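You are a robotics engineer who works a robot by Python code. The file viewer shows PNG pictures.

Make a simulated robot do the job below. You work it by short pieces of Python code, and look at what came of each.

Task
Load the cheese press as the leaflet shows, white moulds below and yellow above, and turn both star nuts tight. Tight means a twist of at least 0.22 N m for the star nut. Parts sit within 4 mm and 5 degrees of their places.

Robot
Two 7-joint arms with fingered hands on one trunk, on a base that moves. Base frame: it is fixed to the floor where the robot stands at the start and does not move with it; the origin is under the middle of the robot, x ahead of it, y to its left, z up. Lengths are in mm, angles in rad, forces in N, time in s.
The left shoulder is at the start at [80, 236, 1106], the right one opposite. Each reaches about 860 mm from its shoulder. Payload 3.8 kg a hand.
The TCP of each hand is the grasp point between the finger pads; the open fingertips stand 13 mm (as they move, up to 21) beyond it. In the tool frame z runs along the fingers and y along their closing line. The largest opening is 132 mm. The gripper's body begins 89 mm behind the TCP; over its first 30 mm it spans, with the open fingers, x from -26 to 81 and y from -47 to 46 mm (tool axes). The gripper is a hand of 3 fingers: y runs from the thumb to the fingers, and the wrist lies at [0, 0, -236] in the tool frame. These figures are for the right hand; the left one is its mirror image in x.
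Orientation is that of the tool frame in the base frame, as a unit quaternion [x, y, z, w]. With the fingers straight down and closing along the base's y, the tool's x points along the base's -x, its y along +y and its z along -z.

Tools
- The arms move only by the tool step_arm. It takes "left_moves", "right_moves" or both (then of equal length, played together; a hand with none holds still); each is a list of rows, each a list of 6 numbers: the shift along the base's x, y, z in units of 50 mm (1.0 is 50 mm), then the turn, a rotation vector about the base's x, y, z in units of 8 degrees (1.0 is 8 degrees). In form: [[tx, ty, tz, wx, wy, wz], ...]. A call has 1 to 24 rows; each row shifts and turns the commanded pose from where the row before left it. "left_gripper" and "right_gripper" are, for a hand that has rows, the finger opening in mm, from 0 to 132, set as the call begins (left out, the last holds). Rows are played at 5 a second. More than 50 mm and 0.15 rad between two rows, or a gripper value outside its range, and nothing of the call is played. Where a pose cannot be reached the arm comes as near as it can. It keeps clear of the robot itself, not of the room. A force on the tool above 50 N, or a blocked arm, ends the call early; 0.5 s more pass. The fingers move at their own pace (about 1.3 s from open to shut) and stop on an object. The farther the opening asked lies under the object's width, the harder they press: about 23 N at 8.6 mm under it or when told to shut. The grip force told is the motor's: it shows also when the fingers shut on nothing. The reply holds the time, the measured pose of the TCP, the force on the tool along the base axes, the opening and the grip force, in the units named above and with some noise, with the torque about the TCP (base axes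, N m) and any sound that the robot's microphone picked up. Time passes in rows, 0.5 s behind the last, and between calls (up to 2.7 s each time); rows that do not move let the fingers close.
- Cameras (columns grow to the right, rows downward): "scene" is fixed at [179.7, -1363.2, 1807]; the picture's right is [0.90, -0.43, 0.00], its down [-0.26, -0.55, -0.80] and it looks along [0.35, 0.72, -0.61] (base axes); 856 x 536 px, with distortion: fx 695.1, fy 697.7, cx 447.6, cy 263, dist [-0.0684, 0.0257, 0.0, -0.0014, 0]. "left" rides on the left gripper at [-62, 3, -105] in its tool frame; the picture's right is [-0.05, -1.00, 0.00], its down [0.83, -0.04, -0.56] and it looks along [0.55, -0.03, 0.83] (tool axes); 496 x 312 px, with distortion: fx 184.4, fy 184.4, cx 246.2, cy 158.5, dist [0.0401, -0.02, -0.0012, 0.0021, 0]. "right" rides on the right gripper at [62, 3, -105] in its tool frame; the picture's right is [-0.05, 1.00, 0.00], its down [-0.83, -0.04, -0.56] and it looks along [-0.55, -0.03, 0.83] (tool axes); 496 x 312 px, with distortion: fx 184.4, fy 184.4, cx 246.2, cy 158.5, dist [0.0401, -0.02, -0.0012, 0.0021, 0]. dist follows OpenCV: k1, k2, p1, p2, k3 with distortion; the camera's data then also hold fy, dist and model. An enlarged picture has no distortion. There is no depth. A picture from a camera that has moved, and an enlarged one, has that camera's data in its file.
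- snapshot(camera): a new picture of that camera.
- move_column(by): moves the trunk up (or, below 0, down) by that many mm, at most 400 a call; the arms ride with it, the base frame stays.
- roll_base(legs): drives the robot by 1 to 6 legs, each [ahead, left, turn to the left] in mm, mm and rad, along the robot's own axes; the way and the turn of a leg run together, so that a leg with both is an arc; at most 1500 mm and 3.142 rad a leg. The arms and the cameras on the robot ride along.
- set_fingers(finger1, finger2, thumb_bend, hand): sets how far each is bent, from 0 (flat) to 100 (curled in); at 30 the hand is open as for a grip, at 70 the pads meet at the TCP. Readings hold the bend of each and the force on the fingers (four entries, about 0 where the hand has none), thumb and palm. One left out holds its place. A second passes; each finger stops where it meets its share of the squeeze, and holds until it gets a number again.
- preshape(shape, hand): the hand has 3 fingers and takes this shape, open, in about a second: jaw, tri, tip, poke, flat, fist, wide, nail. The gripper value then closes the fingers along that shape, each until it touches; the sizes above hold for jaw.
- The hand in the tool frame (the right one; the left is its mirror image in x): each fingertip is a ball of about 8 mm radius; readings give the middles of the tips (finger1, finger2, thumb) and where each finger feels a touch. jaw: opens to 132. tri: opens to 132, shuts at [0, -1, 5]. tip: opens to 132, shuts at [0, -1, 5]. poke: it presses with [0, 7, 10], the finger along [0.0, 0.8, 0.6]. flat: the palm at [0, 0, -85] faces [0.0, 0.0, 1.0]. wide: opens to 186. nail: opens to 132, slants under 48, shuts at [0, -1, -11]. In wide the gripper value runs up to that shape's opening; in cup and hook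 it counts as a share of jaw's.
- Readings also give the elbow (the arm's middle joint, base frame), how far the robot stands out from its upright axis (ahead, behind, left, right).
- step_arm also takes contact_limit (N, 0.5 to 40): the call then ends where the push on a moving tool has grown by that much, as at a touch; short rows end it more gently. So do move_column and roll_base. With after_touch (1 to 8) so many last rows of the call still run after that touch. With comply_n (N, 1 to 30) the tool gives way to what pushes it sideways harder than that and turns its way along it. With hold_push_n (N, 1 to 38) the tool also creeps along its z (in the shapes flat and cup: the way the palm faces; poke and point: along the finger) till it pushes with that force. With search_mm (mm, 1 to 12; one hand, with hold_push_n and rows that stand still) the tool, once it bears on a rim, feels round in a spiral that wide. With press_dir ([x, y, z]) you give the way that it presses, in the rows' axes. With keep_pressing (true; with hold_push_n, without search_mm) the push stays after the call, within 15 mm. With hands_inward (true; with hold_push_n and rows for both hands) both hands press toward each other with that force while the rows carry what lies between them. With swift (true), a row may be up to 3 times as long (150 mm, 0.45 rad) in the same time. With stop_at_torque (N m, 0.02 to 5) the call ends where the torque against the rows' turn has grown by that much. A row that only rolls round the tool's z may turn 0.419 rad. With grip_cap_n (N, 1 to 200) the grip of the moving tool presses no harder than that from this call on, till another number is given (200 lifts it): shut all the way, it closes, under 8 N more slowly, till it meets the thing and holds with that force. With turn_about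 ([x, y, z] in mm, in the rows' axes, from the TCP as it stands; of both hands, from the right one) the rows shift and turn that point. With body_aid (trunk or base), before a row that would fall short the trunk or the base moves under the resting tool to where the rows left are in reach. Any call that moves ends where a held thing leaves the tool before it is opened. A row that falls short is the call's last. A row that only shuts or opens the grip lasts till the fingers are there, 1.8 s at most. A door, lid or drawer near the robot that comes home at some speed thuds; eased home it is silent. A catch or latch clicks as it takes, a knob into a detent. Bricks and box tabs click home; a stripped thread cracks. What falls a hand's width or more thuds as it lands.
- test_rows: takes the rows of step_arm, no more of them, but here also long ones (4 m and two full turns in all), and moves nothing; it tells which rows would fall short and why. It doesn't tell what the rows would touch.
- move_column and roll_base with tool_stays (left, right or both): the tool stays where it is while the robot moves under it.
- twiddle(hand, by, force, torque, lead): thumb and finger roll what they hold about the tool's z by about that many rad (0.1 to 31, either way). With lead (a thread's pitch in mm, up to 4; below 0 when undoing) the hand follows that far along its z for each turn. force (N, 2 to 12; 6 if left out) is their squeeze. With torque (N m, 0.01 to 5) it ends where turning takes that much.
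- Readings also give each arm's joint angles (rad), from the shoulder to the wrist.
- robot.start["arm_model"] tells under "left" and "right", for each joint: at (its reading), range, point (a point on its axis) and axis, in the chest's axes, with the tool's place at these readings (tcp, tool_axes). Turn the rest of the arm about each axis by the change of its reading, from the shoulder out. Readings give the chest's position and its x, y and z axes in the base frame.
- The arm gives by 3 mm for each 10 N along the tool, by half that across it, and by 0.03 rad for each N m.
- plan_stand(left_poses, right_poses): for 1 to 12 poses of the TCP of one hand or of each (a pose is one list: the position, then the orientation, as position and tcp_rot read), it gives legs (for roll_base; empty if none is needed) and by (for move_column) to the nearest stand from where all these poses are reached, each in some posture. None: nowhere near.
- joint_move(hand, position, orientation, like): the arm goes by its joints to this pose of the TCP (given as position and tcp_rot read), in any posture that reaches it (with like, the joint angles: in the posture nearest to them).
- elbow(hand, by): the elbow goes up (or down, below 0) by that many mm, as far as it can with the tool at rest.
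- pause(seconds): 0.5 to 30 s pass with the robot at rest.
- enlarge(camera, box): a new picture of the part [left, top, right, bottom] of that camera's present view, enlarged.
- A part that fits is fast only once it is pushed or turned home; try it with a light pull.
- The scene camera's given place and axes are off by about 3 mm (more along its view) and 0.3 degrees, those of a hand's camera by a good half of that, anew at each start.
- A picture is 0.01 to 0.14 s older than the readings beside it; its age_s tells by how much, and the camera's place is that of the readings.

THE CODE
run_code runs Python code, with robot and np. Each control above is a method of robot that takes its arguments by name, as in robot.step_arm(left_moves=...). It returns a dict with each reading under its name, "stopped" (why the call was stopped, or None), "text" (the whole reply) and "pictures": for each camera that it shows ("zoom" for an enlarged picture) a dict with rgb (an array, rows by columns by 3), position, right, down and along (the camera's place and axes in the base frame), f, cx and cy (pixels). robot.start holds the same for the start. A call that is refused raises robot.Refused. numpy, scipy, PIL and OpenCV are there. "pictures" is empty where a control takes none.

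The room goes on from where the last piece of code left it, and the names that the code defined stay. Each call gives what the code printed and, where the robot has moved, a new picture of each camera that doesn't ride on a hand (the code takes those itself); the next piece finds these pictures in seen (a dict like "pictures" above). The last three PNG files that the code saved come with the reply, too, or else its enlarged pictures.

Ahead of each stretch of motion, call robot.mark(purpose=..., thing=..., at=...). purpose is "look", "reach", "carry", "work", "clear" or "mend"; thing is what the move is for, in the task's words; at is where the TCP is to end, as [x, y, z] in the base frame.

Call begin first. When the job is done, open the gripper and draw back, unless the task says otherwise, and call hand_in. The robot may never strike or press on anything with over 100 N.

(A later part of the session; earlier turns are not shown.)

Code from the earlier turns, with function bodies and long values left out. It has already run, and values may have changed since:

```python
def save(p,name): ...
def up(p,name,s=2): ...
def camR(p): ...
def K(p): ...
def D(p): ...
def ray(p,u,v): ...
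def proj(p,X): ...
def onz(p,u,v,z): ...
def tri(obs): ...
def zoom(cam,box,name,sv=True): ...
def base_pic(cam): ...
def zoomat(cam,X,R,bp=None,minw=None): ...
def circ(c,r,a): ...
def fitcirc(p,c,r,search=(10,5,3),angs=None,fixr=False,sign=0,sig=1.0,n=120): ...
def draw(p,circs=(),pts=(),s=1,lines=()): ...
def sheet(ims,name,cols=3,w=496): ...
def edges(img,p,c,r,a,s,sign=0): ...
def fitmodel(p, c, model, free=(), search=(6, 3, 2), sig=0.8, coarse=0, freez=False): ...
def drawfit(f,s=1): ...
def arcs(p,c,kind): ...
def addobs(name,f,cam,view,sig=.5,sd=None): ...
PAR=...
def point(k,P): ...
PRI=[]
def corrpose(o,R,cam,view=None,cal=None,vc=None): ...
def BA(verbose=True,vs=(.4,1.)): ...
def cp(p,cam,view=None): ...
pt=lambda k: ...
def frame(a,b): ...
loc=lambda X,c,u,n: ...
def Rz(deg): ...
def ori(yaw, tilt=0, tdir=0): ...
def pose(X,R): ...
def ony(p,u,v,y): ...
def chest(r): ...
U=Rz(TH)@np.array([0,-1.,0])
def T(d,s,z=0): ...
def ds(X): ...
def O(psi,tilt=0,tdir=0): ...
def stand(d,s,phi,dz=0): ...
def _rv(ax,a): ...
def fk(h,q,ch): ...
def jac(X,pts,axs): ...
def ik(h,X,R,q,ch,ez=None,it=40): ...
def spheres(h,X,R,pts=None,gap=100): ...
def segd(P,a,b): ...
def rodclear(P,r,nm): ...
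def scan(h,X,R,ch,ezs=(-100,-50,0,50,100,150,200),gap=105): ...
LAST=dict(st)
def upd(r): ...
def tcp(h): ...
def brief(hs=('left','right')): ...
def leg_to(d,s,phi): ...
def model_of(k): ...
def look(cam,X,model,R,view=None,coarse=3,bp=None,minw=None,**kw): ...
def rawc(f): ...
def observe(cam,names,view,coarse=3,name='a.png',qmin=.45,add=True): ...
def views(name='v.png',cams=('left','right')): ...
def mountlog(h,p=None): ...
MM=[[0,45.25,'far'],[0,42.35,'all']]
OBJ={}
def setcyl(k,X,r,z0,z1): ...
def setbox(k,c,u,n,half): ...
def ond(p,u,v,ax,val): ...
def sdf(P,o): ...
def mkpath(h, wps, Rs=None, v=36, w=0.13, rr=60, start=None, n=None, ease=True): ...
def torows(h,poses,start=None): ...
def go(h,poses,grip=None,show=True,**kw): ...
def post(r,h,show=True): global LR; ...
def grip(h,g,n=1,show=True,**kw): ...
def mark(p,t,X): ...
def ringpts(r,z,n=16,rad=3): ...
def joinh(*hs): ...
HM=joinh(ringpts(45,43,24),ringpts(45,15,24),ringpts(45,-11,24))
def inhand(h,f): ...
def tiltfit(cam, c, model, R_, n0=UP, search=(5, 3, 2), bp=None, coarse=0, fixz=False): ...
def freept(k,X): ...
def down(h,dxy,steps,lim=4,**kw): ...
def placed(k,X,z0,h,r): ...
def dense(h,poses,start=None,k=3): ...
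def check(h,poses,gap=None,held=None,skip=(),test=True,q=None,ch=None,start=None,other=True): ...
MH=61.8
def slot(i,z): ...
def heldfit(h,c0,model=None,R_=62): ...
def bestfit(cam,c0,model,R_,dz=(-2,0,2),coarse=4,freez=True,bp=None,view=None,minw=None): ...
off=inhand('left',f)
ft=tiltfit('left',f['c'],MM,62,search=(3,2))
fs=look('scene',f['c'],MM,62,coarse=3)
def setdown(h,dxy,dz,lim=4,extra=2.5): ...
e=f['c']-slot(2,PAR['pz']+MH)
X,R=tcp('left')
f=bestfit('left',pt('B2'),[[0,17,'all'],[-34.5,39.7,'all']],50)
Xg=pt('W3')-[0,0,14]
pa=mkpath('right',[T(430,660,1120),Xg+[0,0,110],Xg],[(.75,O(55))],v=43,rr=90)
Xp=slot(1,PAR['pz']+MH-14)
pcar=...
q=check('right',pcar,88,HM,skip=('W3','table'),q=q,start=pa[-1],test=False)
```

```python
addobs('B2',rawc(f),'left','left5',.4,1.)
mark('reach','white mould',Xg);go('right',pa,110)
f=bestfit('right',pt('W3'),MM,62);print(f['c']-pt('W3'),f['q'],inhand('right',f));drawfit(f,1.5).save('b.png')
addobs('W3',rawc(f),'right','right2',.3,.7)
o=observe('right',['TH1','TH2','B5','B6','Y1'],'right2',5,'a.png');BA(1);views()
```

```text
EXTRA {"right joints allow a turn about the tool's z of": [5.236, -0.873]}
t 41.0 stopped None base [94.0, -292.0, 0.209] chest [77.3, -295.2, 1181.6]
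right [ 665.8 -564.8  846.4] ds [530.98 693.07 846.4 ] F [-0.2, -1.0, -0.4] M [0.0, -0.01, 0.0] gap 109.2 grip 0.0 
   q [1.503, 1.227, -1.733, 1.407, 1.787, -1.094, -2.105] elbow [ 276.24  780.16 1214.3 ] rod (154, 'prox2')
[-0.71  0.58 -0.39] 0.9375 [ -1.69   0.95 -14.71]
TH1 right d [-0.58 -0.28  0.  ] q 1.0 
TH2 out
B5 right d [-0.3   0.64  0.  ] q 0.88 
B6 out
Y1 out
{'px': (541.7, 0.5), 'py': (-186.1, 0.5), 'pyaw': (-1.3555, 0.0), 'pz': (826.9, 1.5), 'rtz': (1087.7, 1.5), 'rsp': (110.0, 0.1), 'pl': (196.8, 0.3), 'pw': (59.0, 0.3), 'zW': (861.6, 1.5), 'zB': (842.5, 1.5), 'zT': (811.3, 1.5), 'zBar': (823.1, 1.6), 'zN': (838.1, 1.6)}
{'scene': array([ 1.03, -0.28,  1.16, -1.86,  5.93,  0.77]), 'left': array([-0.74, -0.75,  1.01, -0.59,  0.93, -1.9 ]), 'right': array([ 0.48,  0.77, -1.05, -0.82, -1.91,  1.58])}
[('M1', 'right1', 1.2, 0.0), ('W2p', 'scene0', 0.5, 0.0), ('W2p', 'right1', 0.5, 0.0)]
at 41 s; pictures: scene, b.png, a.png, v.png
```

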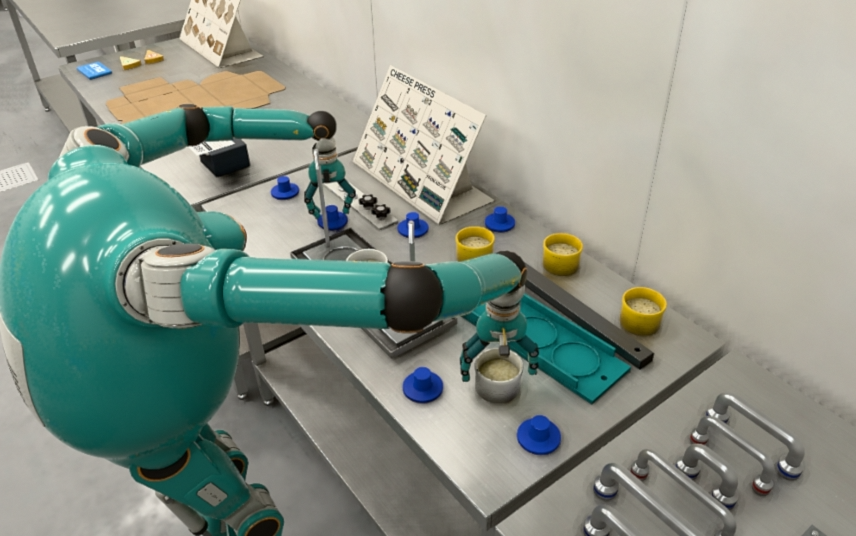

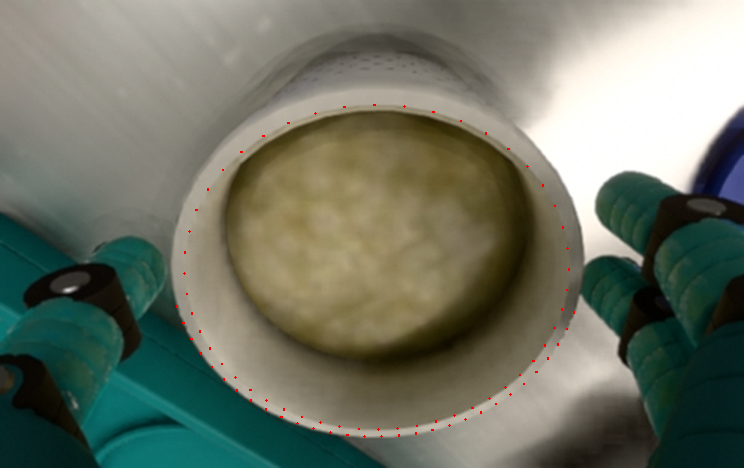

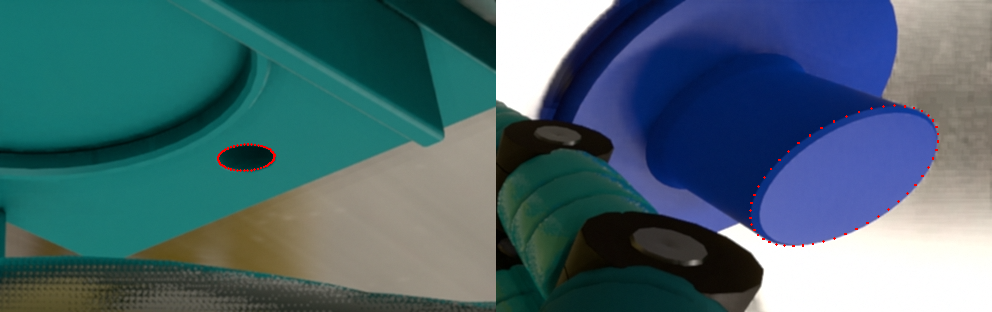

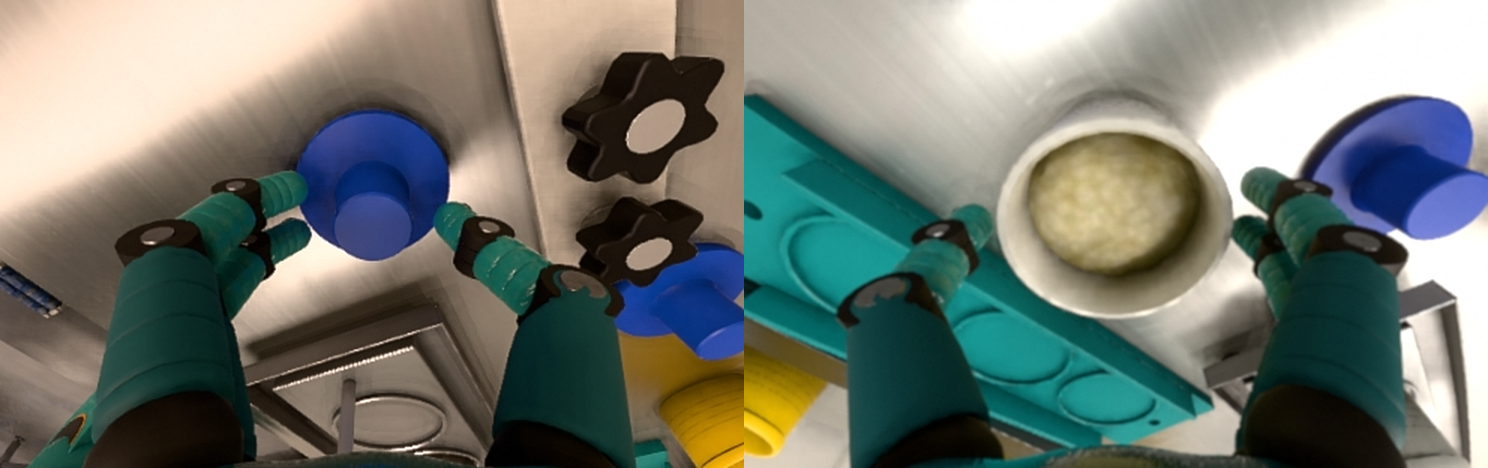

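```python
grip('right',60,show=False,grip_cap_n=15)
X,R=tcp('right');f=bestfit('right',X+[0,0,14],MM,62);off=inhand('right',f);print(off,f['q'],LAST['right_grasp_force'])
Xp=slot(1,PAR['pz']+MH)-O(55)@off
pcar=mkpath('right',[X+[0,0,70],T(420,610,X[2]+85),T(350,480,X[2]+95),T(370,200,X[2]+100),Xp+[0,0,60],Xp+[0,0,12]],O(55),v=40)
q=check('right',pcar,88,HM,skip=('W3','table'))
```

```text
EXTRA {'left_mean force': [-0.11, 0.08, 0.14], 'right_mean force': [-0.05, -0.01, 0.29], 'right_touch': [[9.7, 41.7, 5.2], [-10.2, 42.3, 4.6], [0.1, -46.0, 5.2]], "right joints allow a turn about the tool's z of": [5.236, -0.873]}
[ -2.25  -1.49 -13.77] 0.7625 15.0
right 63 rows; ikerr 0.0 q [ 1.79  0.16 -1.6   1.08  1.76 -1.3  -1.29] elbow [ 366.43  450.55 1198.72] | [(11, 'press', 'held', 62), (19, 'W1', 'held', 56), (20, 'rod1', 'box', 55), (37, 'B5', 'held', 11)]
   21 rows: every row is in reach
at 42 s; pictures: scene, 276_zoom.png
```

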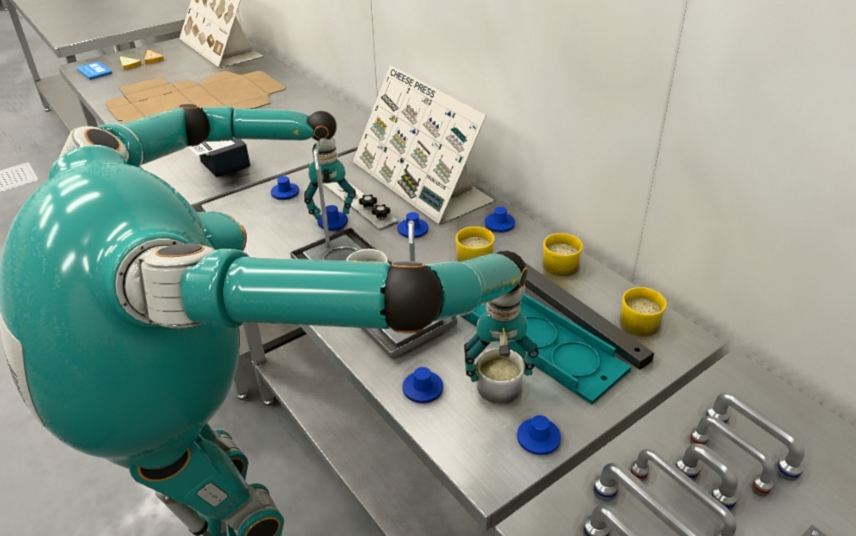

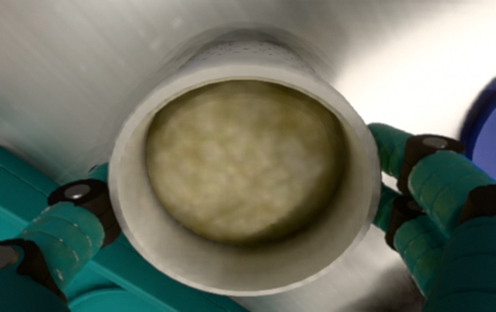

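```python
mark('carry','white mould',Xp);go('right',pcar)
X,R=tcp('right');tg=slot(1,PAR['pz']+MH);f=bestfit('right',X+R@off,MM,62,coarse=2);print('hand',f['c']-tg,f['q'])
ft=tiltfit('right',f['c'],MM,62,search=(3,2));print(ft['n']*57.3,ft['q'],ft['c']-tg)
fs=look('scene',f['c'],MM,62,coarse=3);print('scene',fs['c']-tg,fs['q'])
fl=look('left',f['c'],[[-7,45.25,'near'],[-60,43.5,'near']],62,coarse=3);print('left',fl['c']-tg,fl['q'])
sheet([drawfit(f),drawfit(fs),drawfit(fl)],'a.png')
```

```text
EXTRA {'right_touch': [[10.4, 40.5, 5.2], [-10.8, 40.2, 4.0], [0.0, -46.7, 4.8]], "right joints allow a turn about the tool's z of": [4.363, -1.745]}
t 46.7 stopped None base [94.0, -292.0, 0.209] chest [78.6, -292.8, 1180.9]
right [515.4 -80.8 888.2] ds [486.57 188.19 888.2 ] F [-0.6, 0.0, -3.0] M [-0.03, -0.02, 0.02] gap 79.4 grip 15.2 
   q [1.801, 0.169, -1.604, 1.094, 1.766, -1.292, -1.279] elbow [ 366.36  452.82 1200.4 ] rod (24, 'box1')
hand [-1.71  0.26 13.95] 0.93125
[-0.42  0.41 57.3 ] 0.9375 [-1.86  0.32 14.08]
scene [-0.82 -1.76 13.95] 0.79375
Traceback (most recent call last):
  File "code44", line 6, in <module>
    fl=look('left',f['c'],[[-7,45.25,'near'],[-60,43.5,'near']],62,coarse=3);print('left',fl['c']-tg,fl['q'])
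  File "code24", line 12, in look
    raw=zoomat(cam,X,R,cp(bp,cam,view),minw=minw);p=cp(raw,cam,view)
  File "code8", line 12, in zoomat
    return robot.enlarge(camera=cam,box=[int(round(x)) for x in box])['pictures']['zoom']
           ~~~~~~~~~~~~~^^^^^^^^^^^^^^^^^^^^^^^^^^^^^^^^^^^^^^^^^^^^^
Refused: 326 is not a number from 0 to 312
at 47 s; pictures: scene, 282_zoom.png, 284_zoom.png, 286_zoom.png
```

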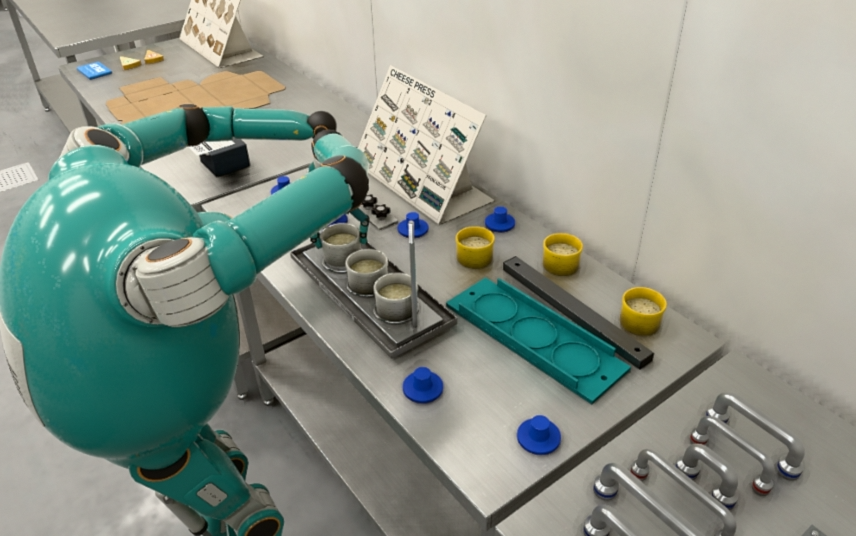

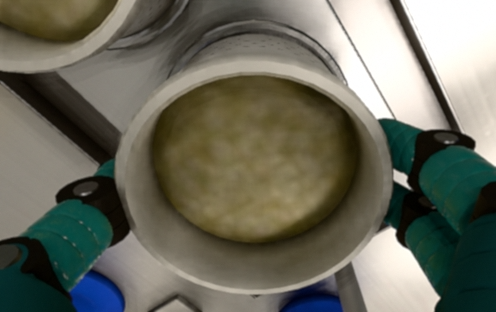

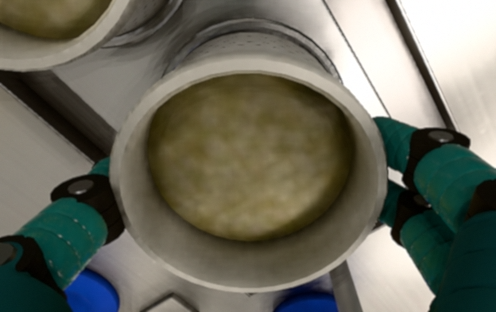

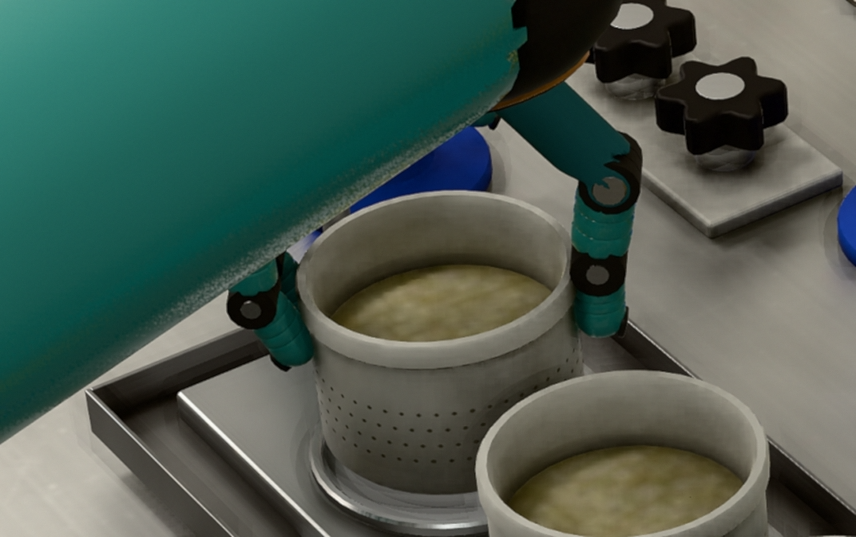

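```python
freept('M3',f['c']);addobs('M3',rawc(f),'right','right3',.3,.7);addobs('M3',rawc(fs),'scene','scene0',.3)
for k,c0 in[('W1p',slot(2,888.7))]:
    g=look('scene',c0,MM,62,coarse=3);freept(k,g['c']);addobs(k,rawc(g),'scene','scene0',.3);print(k,g['c']-c0,g['q'])
PRI.append(lambda P:(P['W1pz']-P['W2pz'])/.2)
BA(1);e=slot(1,PAR['pz']+MH)-pt('M3');print(e)
setdown('right',e,-e[2])
X,R=tcp('right');f=bestfit('right',X+R@off,MM,62,coarse=2);e=f['c']-slot(1,PAR['pz']+MH);print('hand',e,f['q'])
```

```text
W1p [0.56 1.61 0.  ] 0.94375
{'px': (541.6, 0.4), 'py': (-186.2, 0.4), 'pyaw': (-1.3552, 0.0), 'pz': (827.0, 1.5), 'rtz': (1087.8, 1.5), 'rsp': (110.0, 0.1), 'pl': (196.8, 0.3), 'pw': (59.0, 0.3), 'zW': (861.6, 1.5), 'zB': (842.5, 1.5), 'zT': (811.4, 1.5), 'zBar': (823.1, 1.5), 'zN': (838.2, 1.6)}
{'scene': array([ 1.12, -0.29,  0.66, -1.84,  6.01,  0.97]), 'left': array([-0.85, -0.6 ,  1.06, -0.62,  0.61, -1.77]), 'right': array([ 0.  ,  0.55, -1.09, -0.64, -2.36,  1.74])}
[('W2p', 'scene0', 0.5, 0.0), ('W2p', 'right1', 0.5, 0.0)]
[  0.61   0.1  -13.05]
EXTRA {'right_touch': [[10.1, 40.8, 4.4], [-9.8, 41.1, 5.2], [0.2, -46.2, 3.9]], "right joints allow a turn about the tool's z of": [4.363, -1.571], 'stopped in row 6 (right hand)': "the force on the tool changed by as much as was asked; the commanded pose now lies on the row's line, as far along as the tool got"}
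t 48.7 stopped stopped in row 6 (right hand): the force on the tool changed by as much as was asked; the commanded pose now lies on the row's line, as far along as the tool got base [94.0, -292.0, 0.209] chest [78.4, -292.9, 1180.9]
right [516.  -78.5 874.7] ds [487.64 186.07 874.7 ] F [-1.0, 0.4, -0.7] M [0.05, 0.08, -0.02] gap 79.4 grip 15.3 
   q [1.778, 0.157, -1.607, 1.077, 1.751, -1.279, -1.286] elbow [ 366.64  448.69 1189.6 ] rod (22, 'box1')
hand [-0.05 -1.33  1.42] 0.925
at 49 s; pictures: scene, 290_zoom.png, 294_zoom.png
```

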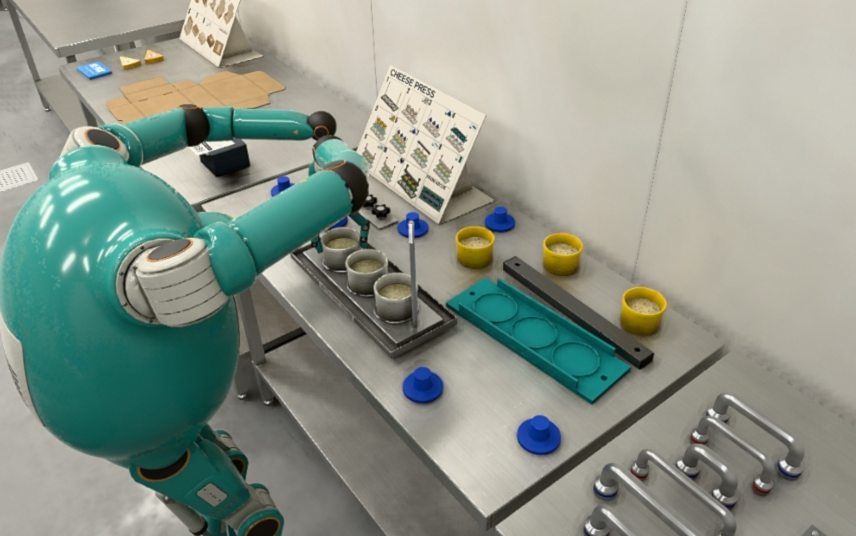

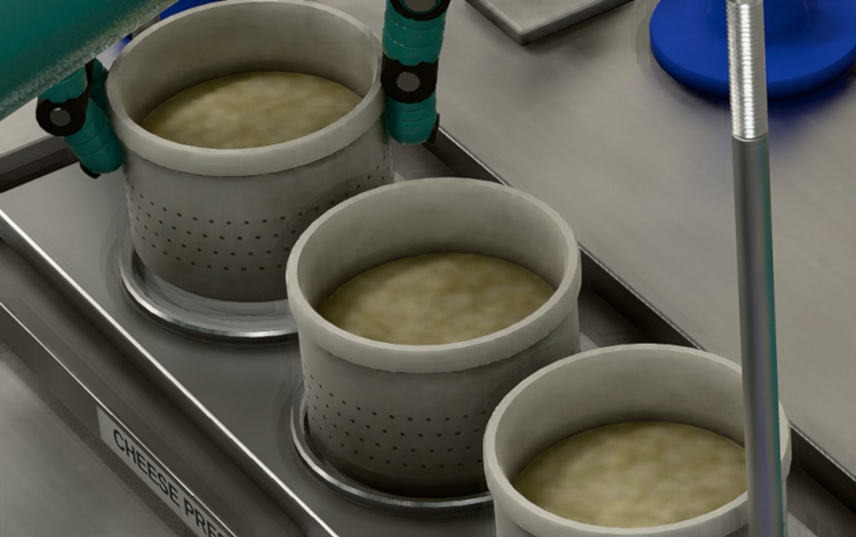

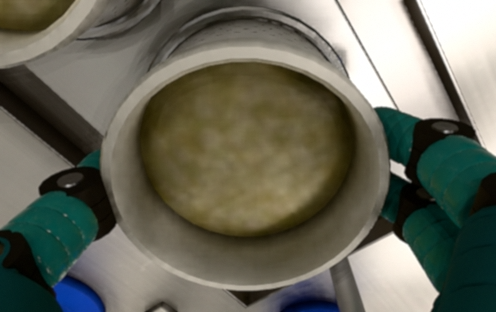

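```python
def release(h,thing,g,up,nz=2,show=False):
    X,R=tcp(h);mark('clear',thing,X+[0,0,up])
    return go(h,[(X,R)]*nz+mkpath(h,[X+[0,0,up]],R,v=40,n=max(2,int(np.ceil(up/28)))),g,show=show)
placed('W3',f['c'],827,62,45.3)
release('right','white mould',110,55)
X,R=tcp('right');Xg=pt('B5')-[0,0,4]
pa=mkpath('right',[T(400,280,X[2]+5),T(365,480,X[2]),Xg+[0,0,75],Xg],O(55),v=43,rr=50)
check('right',pa,56)
mark('reach','follower',Xg);go('right',pa,56)
FM=[[0,17,'all'],[-34.5,39.7,'all']]
f=bestfit('right',pt('B5'),FM,50);print(f['c']-pt('B5'),f['q'],inhand('right',f));ims=[drawfit(f)]
addobs('B5',rawc(f),'right','right4',.4,1.)
WP={}
for i in(1,2,3):
    c0=slot(i,PAR['W2pz']);g=look('scene',c0,MM,62,coarse=4);WP[i]=g['c'];print(i,g['c']-c0,g['q']);ims.append(drawfit(g))
sheet(ims,'a.png',2,600)
```

```text
EXTRA {"right joints allow a turn about the tool's z of": [4.712, -1.745]}
right 42 rows; ikerr 0.0 q [ 1.52  1.35 -1.78  2.01  1.5  -1.03 -1.56] elbow [ 247.62  798.78 1231.01] | [(12, 'B5', 'dist', 41), (16, 'B5d', 'dist', 41), (24, 'table', 'dist', 41), (26, 'rod1', 'box', 0), (28, 'W3', 'dist', 0), (31, 'W1', 'dist', 5)]
   14 rows: every row is in reach
EXTRA {"right joints allow a turn about the tool's z of": [4.538, -1.396]}
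t 54.4 stopped None base [94.0, -292.0, 0.209] chest [78.4, -293.4, 1181.2]
right [ 532.6 -504.4  837.9] ds [413.61 605.81 837.9 ] F [-0.8, -0.9, 0.1] M [0.02, 0.0, -0.01] gap 55.3 grip 0.1 
   q [1.539, 1.342, -1.806, 2.011, 1.496, -1.016, -1.548] elbow [ 249.48  796.46 1232.7 ] rod (91, 'box2')
[ 0.11 -1.08 -0.49] 0.765 [ 0.61 -1.53 -4.1 ]
1 [-0.  0.  0.] 0.975
2 [0.38 1.07 0.  ] 0.8
3 [-3.25  3.    0.  ] 0.25
at 54 s; pictures: scene, a.png
```

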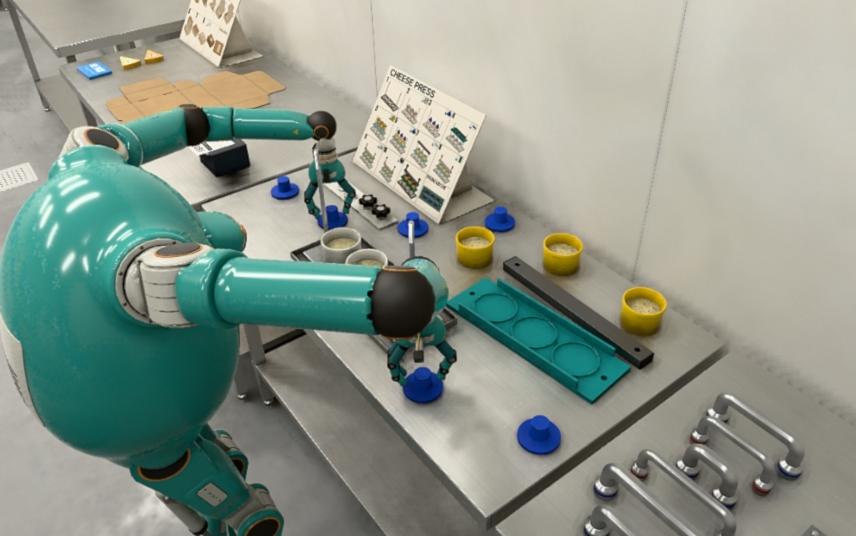

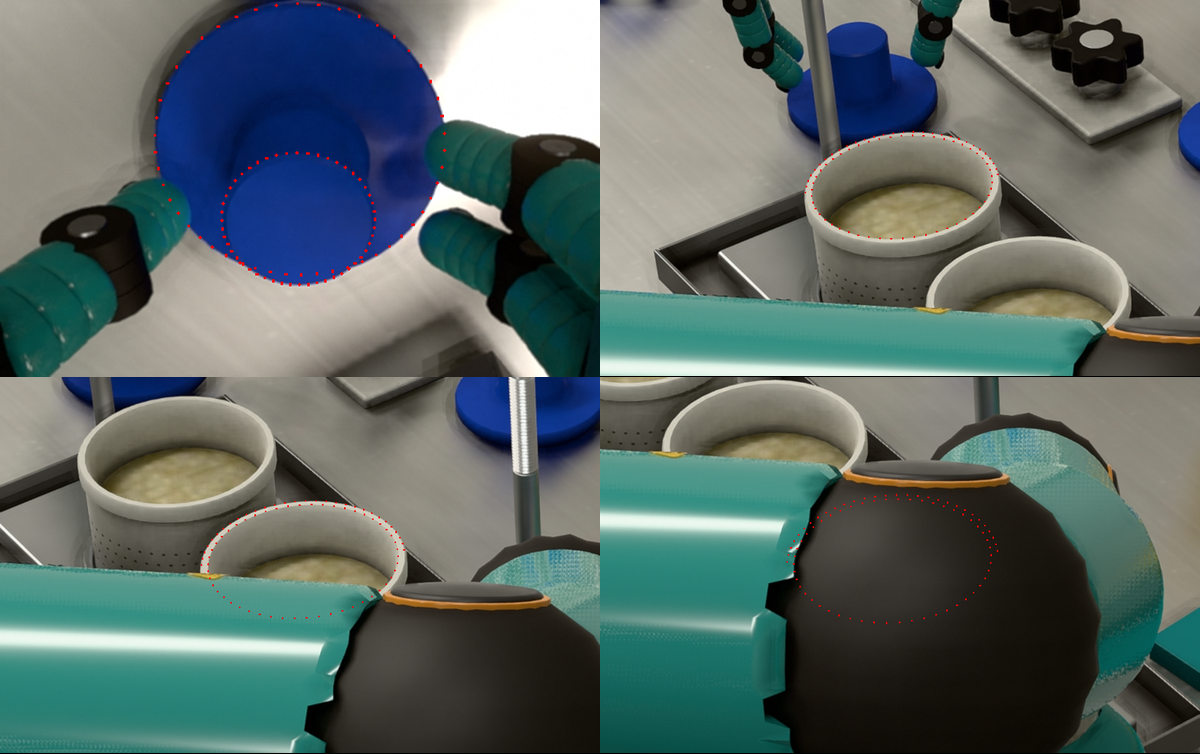

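```python
WP[3]=pt('W2p');FH=42.7
HF=joinh(ringpts(40,34,24,4),ringpts(17,0,8,4),ringpts(17,15,8,4))
grip('right',10,show=False,grip_cap_n=12)
X,R=tcp('right');f=bestfit('right',X+[0,0,4],FM,50);off=inhand('right',f);print(off,f['q'],LAST['right_grasp_force'],LAST['right_finger_gap'])
Xp=WP[1]+[0,0,FH]-O(55)@off
pcar=mkpath('right',[X+[0,0,70],T(360,480,X[2]+105),T(395,210,Xp[2]+35),Xp+[0,0,35],Xp+[0,0,9]],O(55),v=42,rr=50)
q=check('right',pcar,30,HF,skip=('B5','B5d','table'))
mark('carry','follower',Xp-[0,0,28]);go('right',pcar)
def rel(h,off,target,name='a.png'):
    X,R=tcp(h);bp=base_pic(h)
    f=bestfit(h,X+R@off,FM,55,coarse=2,bp=bp);ft=tiltfit(h,f['c'],FM,55,search=(3,2),bp=bp)
    m=look(h,target,MM,62,coarse=2,bp=bp)
    print('follower',f['c']-target,round(f['q'],2),'tiltfit',ft['c']-target,ft['n']*57.3,round(ft['q'],2),'mould',m['c']-target,round(m['q'],2))
    sheet([drawfit(ft),drawfit(m)],name,2,600);return f,ft,m
f,ft,m=rel('right',off,WP[1])
```

```text
EXTRA {'left_mean force': [-0.09, 0.18, 0.09], 'right_mean force': [-0.13, 0.07, 0.24], 'right_touch': [[9.4, 17.2, 5.0], [-8.5, 15.9, 5.2], [1.0, -14.7, 4.4]], "right joints allow a turn about the tool's z of": [4.538, -1.396]}
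[ 1.    1.38 -4.19] 0.7 11.5 27.5
right 48 rows; ikerr 0.0 q [ 1.87  0.2  -1.56  1.1   1.81 -1.36 -1.3 ] elbow [ 367.43  453.26 1228.39] | [(10, 'W3', 'held', 47), (22, 'rod1', 'box', 42), (28, 'W1', 'held', 47)]
   16 rows: every row is in reach
EXTRA {'right_touch': [[8.8, 16.8, 5.9], [-7.9, 15.5, 4.8], [0.7, -15.1, 3.7]], "right joints allow a turn about the tool's z of": [4.712, -1.571]}
t 59.5 stopped None base [94.0, -292.0, 0.209] chest [79.4, -293.5, 1180.6]
right [521.1 -77.  935.8] ds [492.95 185.68 935.8 ] F [-0.2, -0.2, -0.9] M [-0.03, -0.05, 0.03] gap 27.4 grip 12.0 
   q [1.874, 0.195, -1.555, 1.082, 1.819, -1.368, -1.311] elbow [ 368.7   454.76 1225.5 ] rod (24, 'prox1')
follower [ 0.36 -0.12 52.88] 0.66 tiltfit [ 0.3  -0.13 52.95] [-0.33  0.52 57.3 ] 0.66 mould [-0.55 -1.98  0.  ] 0.49
at 60 s; pictures: scene, a.png
```

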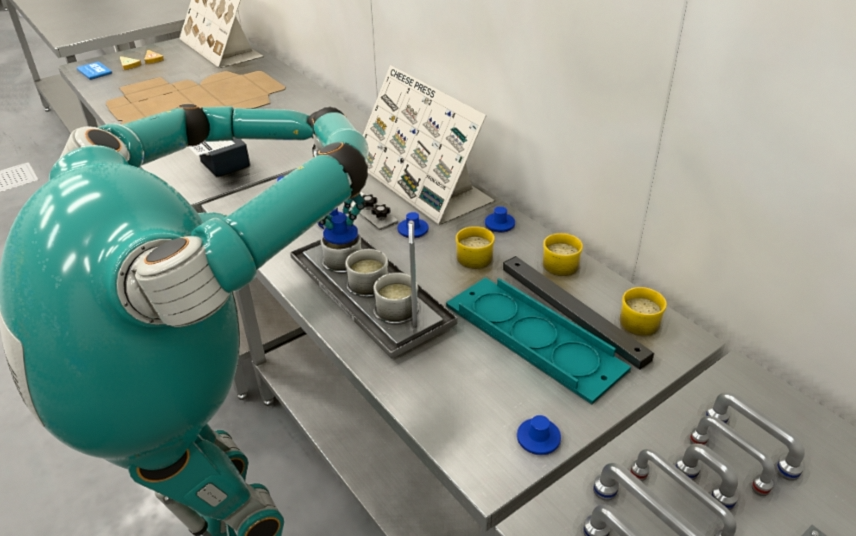

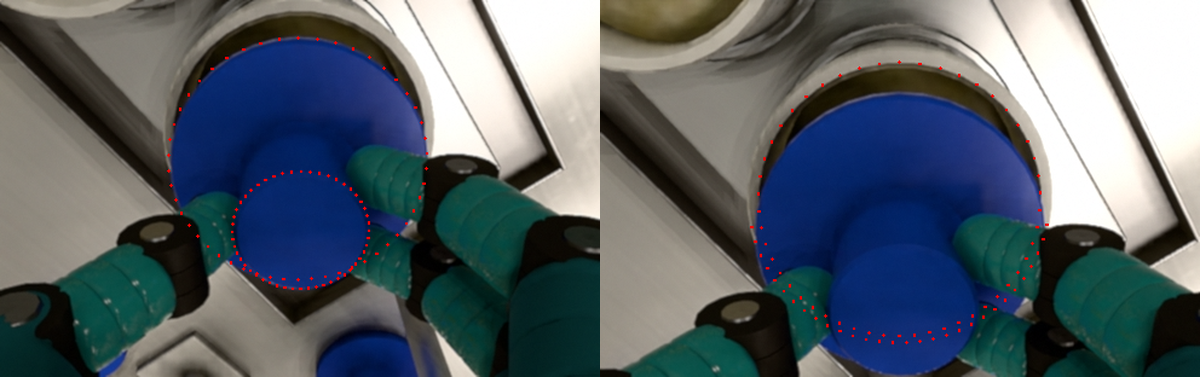

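```python
setdown('right',[-.6,-1.3],52.9-FH+28.5,lim=3,extra=4)
X,R=tcp('right');f=bestfit('right',X+R@off,[[0,17,'all']],40,coarse=2);print(f['c']-WP[1],f['q'],X+R@off-WP[1])
p=cp(zoomat('scene',WP[1],70),'scene');p2_=cp(zoomat('right',WP[1],62),'right');sheet([draw(p),draw(p2_)],'a.png',2,700)
```

```text
EXTRA {'right_touch': [[9.9, 16.9, 5.4], [-8.6, 16.0, 5.2], [1.0, -14.7, 3.7]], "right joints allow a turn about the tool's z of": [4.712, -1.571], 'stopped in row 10 (right hand)': "the force on the tool changed by as much as was asked; the commanded pose now lies on the row's line, as far along as the tool got"}
t 62.1 stopped stopped in row 10 (right hand): the force on the tool changed by as much as was asked; the commanded pose now lies on the row's line, as far along as the tool got base [94.0, -292.0, 0.209] chest [79.4, -293.4, 1180.6]
right [519.7 -79.3 901.4] ds [491.09 187.63 901.4 ] F [0.9, 0.5, 1.0] M [-0.01, 0.03, 0.02] gap 27.4 grip 12.1 
   q [1.815, 0.176, -1.576, 1.077, 1.772, -1.325, -1.304] elbow [ 370.27  449.89 1206.  ] rod (25, 'box1')
[ 0.17 -0.8  16.65] 0.94 [ 0.03 -0.89 16.33]
at 62 s; pictures: scene, a.png
```

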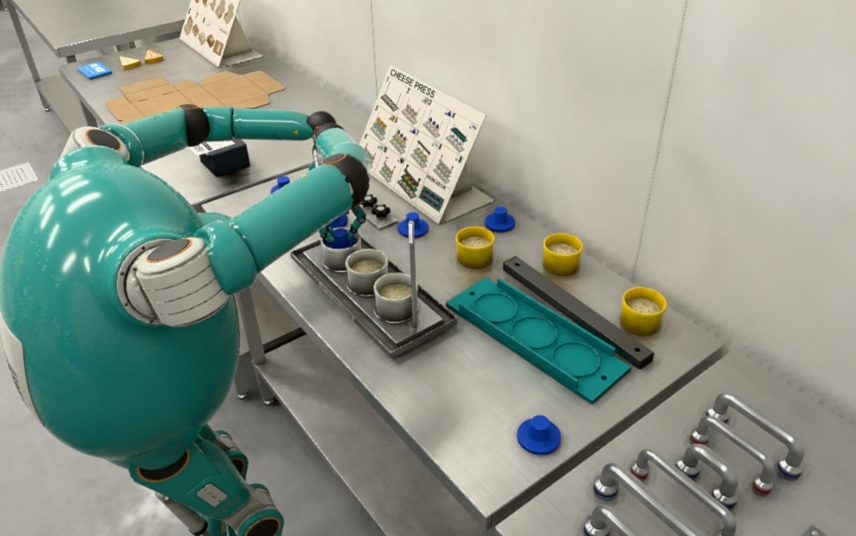

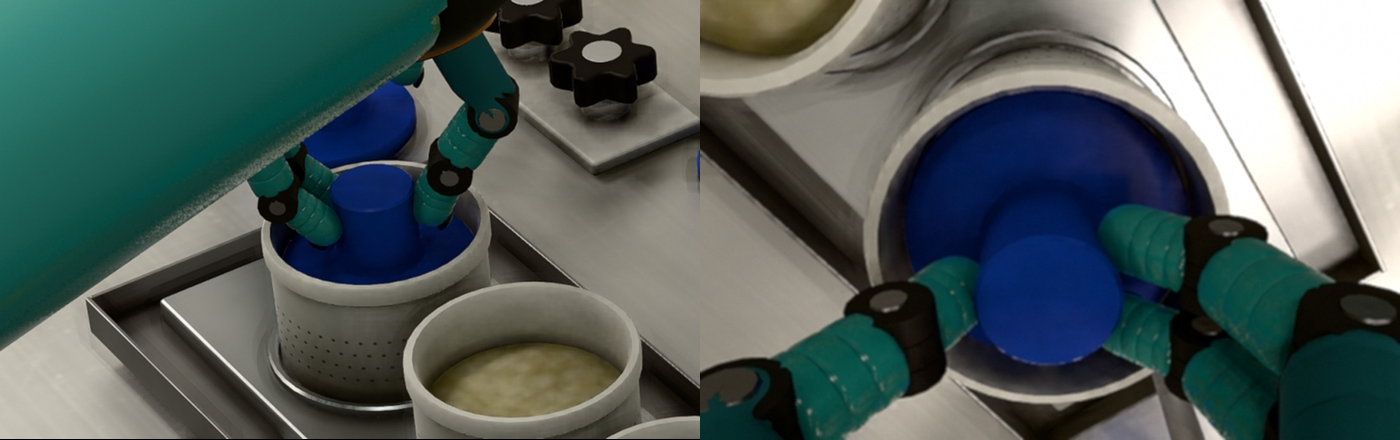

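```python
KZ=905.
setcyl('B5',WP[1],17,860,KZ);del OBJ['B5d']
release('right','follower',42,42)
X,R=tcp('right');Xg=pt('B6')-[0,0,4]
pa=mkpath('right',[T(400,300,X[2]+5),T(375,490,X[2]),Xg+[0,0,75],Xg],O(55),v=44,rr=55)
check('right',pa,56)
mark('reach','follower',Xg);go('right',pa,56)
f=bestfit('right',pt('B6'),FM,50);print(f['c']-pt('B6'),f['q'],inhand('right',f));ims=[drawfit(f)]
addobs('B6',rawc(f),'right','right5',.4,1.)
o=observe('right',['TH2','TH1','BH2','Y3'],'right5',3,'b.png');BA(0)
sheet(ims,'a.png',1,600)
```

```text
EXTRA {"right joints allow a turn about the tool's z of": [4.712, -1.571]}
right 57 rows; ikerr 0.0 q [ 1.37  1.35 -1.7   1.17  1.91 -1.09 -2.51] elbow [ 240.26  808.05 1203.59] | [(12, 'B6', 'dist', 56), (16, 'B6d', 'dist', 56), (24, 'table', 'dist', 56), (28, 'rod1', 'box', 0), (31, 'B5', 'dist', 0), (42, 'W3', 'dist', 0), (44, 'W1', 'dist', 4)]
   19 rows: every row is in reach
EXTRA {"right joints allow a turn about the tool's z of": [5.76, -0.524]}
t 68.4 stopped None base [94.0, -292.0, 0.209] chest [79.6, -293.5, 1180.4]
right [ 674.3 -705.4  837.4] ds [509.49 832.28 837.4 ] F [-0.4, -0.6, 0.1] M [0.03, -0.02, 0.02] gap 55.5 grip 0.2 
   q [1.379, 1.349, -1.705, 1.166, 1.915, -1.087, -2.513] elbow [ 242.51  806.41 1204.6 ] rod (301, 'prox2')
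[-0.35  0.02  0.15] 0.685 [-0.29  1.05 -5.23]
TH2 right d [ 1.04 -2.25  0.  ] q 0.07 SKIP
TH1 out
BH2 right d [-2.05 -0.66  0.  ] q 0.38 SKIP
Y3 out
at 68 s; pictures: scene, b.png, a.png
```

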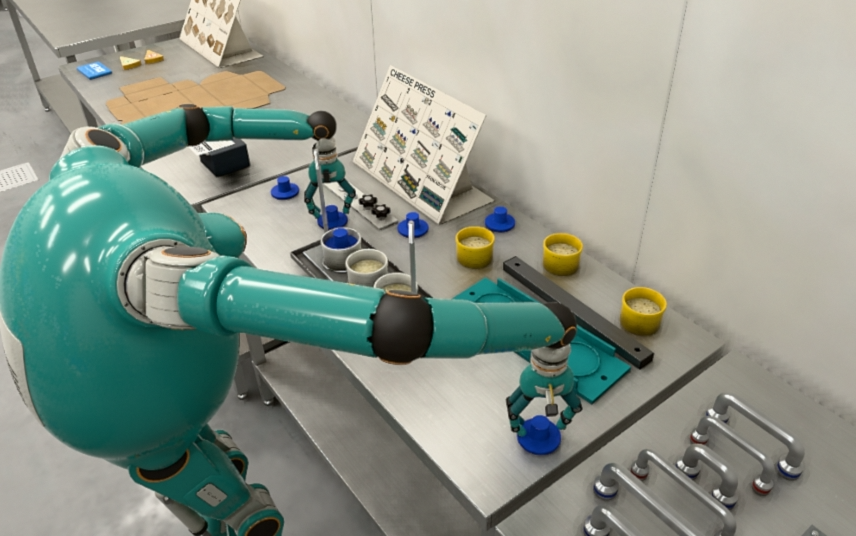

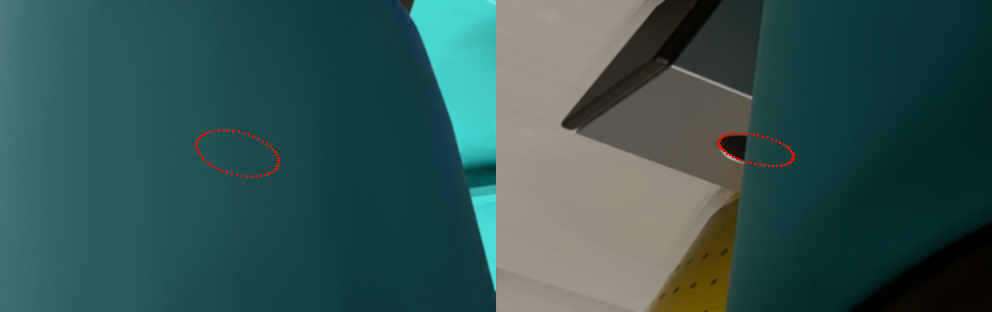

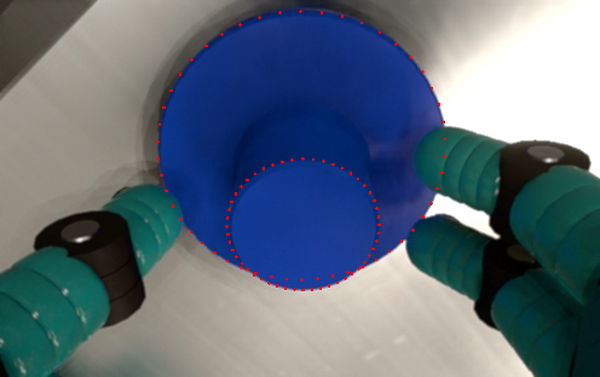

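```python
S0=cp(base_pic('scene'),'scene')
for uv in[(246,235),(238,320),(238,350),(232,385),(215,415),(200,435),(235,460),(270,500),(283,520)]:
    print(uv,ds(ond(S0,*uv,U,305))-[30,0,0])
grip('left',10,show=False,grip_cap_n=12)
X,R=tcp('left');f=bestfit('left',X+[0,0,5],FM,50);off=inhand('left',f);print(off,f['q'],LAST['left_grasp_force'],LAST['left_finger_gap'])
Xp=WP[3]+[0,0,FH]-O(60)@off
pcar=mkpath('left',[X+[0,0,70],T(440,-10,X[2]+90),T(355,110,X[2]+110),T(410,370,Xp[2]+40),Xp+[0,0,40],Xp+[0,0,9]],O(60),v=42,rr=50)
q=check('left',pcar,30,HF,skip=('B2','B2d','table'))
```

```text
(246, 235) [ 205.79  305.   1072.99]
(238, 320) [153.63 305.   891.05]
(238, 350) [138.84 305.   817.66]
(232, 385) [108.44 305.   734.48]
(215, 415) [ 57.63 305.   676.01]
(200, 435) [ 16.17 305.   641.59]
(235, 460) [ 69.5  305.   514.26]
(270, 500) [120.93 305.   313.86]
(283, 520) [139.1  305.   209.22]
EXTRA {'left_mean force': [0.14, 0.08, 0.23], 'left_touch': [[-9.1, 16.7, 5.4], [9.1, 16.8, 5.2], [0.7, -14.5, 4.3]], 'right_mean force': [0.04, -0.09, -0.05], "left joints allow a turn about the tool's z of": [2.967, -2.967]}
[-0.4   3.02 -6.27] 0.6 11.6 26.6
left 57 rows; ikerr 0.0 q [ 1.61  0.19 -1.13  1.14 -1.76  1.65  0.72] elbow [ 372.9   136.15 1153.28] | [(8, 'W2', 'held', 56), (17, 'rod2', 'box', 55), (29, 'W1', 'held', 56), (33, 'board', 'held', 0), (42, 'W3', 'held', 32), (42, 'press', 'held', 0)]
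   19 rows: every row is in reach
at 70 s; pictures: scene, 346_zoom.png
```

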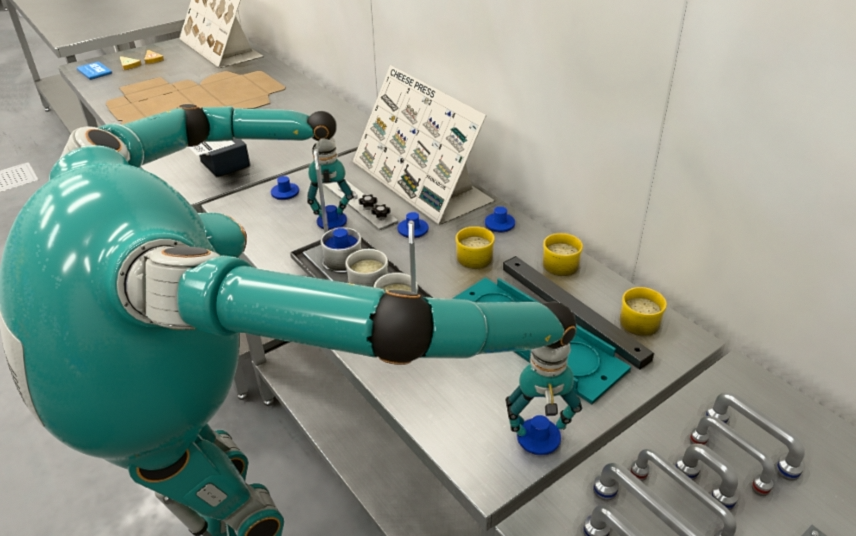

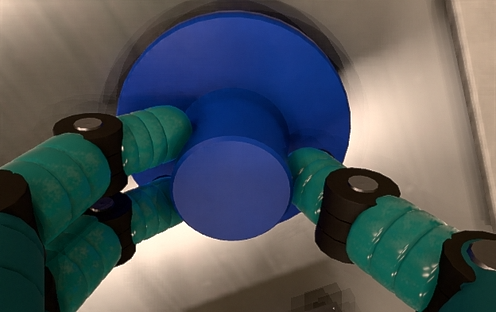

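```python
mark('carry','follower',Xp-[0,0,26]);go('left',pcar)
f,ft,m=rel('left',off,WP[3])
print(WP[3]-slot(3,0))
g=look('left',WP[2],MM,62,coarse=3);print(g['c']-slot(2,0),g['q'])
```

```text
EXTRA {'left_touch': [[-9.4, 15.8, 4.9], [8.9, 14.8, 5.1], [0.5, -15.0, 3.9]], "left joints allow a turn about the tool's z of": [3.665, -2.269]}
t 74.2 stopped None base [94.0, -292.0, 0.209] chest [78.9, -293.5, 1181.0]
left [ 568.5 -293.5  935.4] ds [493.39 407.31 935.4 ] F [-0.7, -1.2, -1.0] M [-0.02, -0.02, -0.02] gap 26.0 grip 11.7 
   q [1.63, 0.202, -1.176, 1.148, -1.717, 1.62, 0.733] elbow [ 377.4   133.41 1159.7 ] rod (19, 'box2')
follower [ 0.44  0.31 51.34] 0.6 tiltfit [ 0.33  0.48 51.65] [-0.55 -0.65 57.29] 0.6 mould [-0.54 -1.25  0.  ] 0.51
[  2.25   0.6  889.27]
[ -0.16   0.9  889.27] 0.225
at 74 s; pictures: scene, a.png
```

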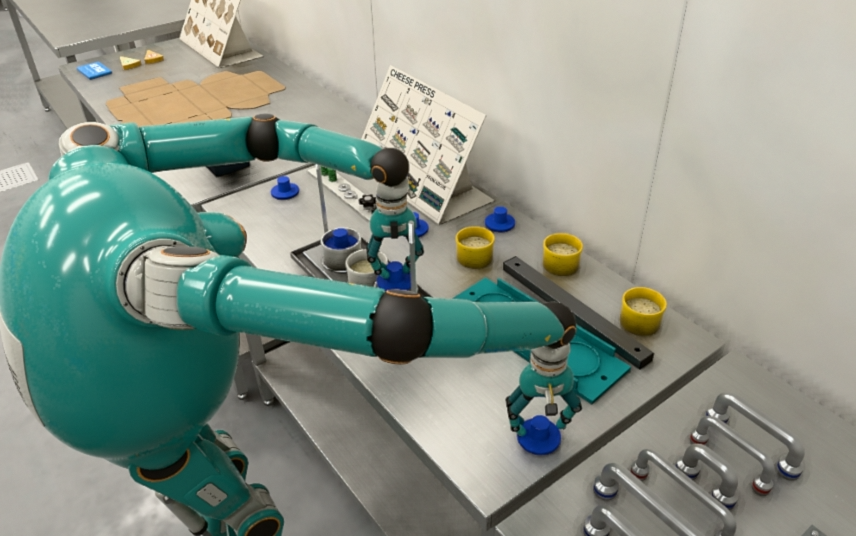

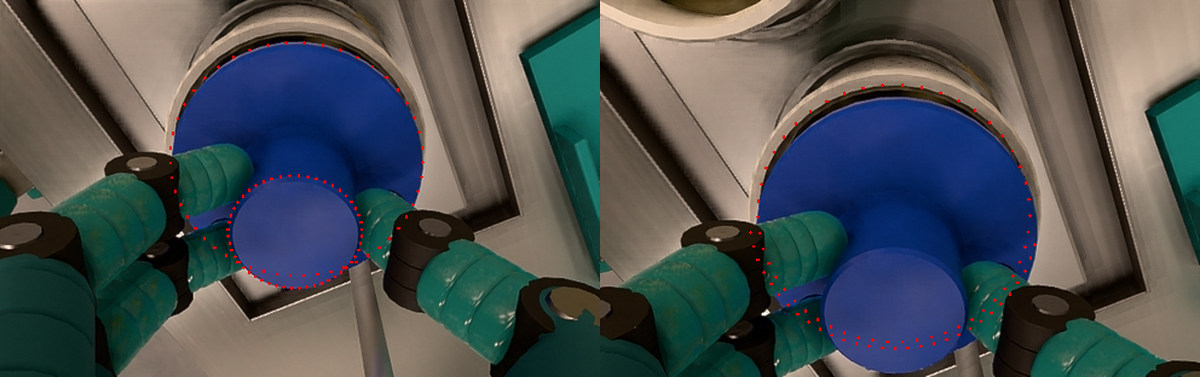

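```python
WP[3]=m['c']
setdown('left',[-1.3,-1.3],f['c'][2]-KZ,lim=3,extra=4)
X,R=tcp('left');f=bestfit('left',X+R@off,[[0,17,'all']],40,coarse=2);print(f['c']-slot(3,KZ),f['q'],X+R@off-slot(3,KZ))
if abs((X+R@off)[2]-KZ)<2:
    setcyl('B2',WP[3],17,860,KZ);del OBJ['B2d']
    release('left','follower',42,42)
    X,R=tcp('left');Xg=pt('B1')-[0,0,4]
    pa=mkpath('left',[T(400,300,X[2]+5),T(370,100,X[2]),Xg+[0,0,85],Xg+[0,0,40]],O(60),v=44,rr=55)
    check('left',pa,56)
```

```text
EXTRA {'left_touch': [[-8.6, 15.9, 5.1], [9.5, 15.0, 4.9], [0.0, -15.9, 3.5]], "left joints allow a turn about the tool's z of": [3.665, -2.269], 'stopped in row 12 (left hand)': "the force on the tool changed by as much as was asked; the commanded pose now lies on the row's line, as far along as the tool got"}
t 77.0 stopped stopped in row 12 (left hand): the force on the tool changed by as much as was asked; the commanded pose now lies on the row's line, as far along as the tool got base [94.0, -292.0, 0.209] chest [78.8, -294.3, 1179.6]
left [ 567.2 -294.8  898.9] ds [491.84 408.31 898.9 ] F [0.0, -0.5, 1.5] M [-0.01, 0.03, 0.02] gap 25.6 grip 12.2 
   q [1.585, 0.18, -1.213, 1.131, -1.751, 1.564, 0.726] elbow [ 372.92  136.12 1143.6 ] rod (19, 'box2')
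[ 2.08 -4.25 -3.19] 0.87 [-0.74  0.28  0.16]
EXTRA {"left joints allow a turn about the tool's z of": [3.665, -2.269]}
left 57 rows; ikerr 0.0 q [ 1.11  1.26 -1.03  1.07 -1.57  1.43 -0.49] elbow [ 244.07 -196.31 1157.69] | [(24, 'B2', 'dist', 2), (24, 'rod2', 'box', 0), (28, 'B1', 'dist', 56), (39, 'W2', 'dist', 0), (44, 'W1', 'dist', 10)]
   19 rows: every row is in reach
at 79 s; pictures: scene, 361_zoom.png
```

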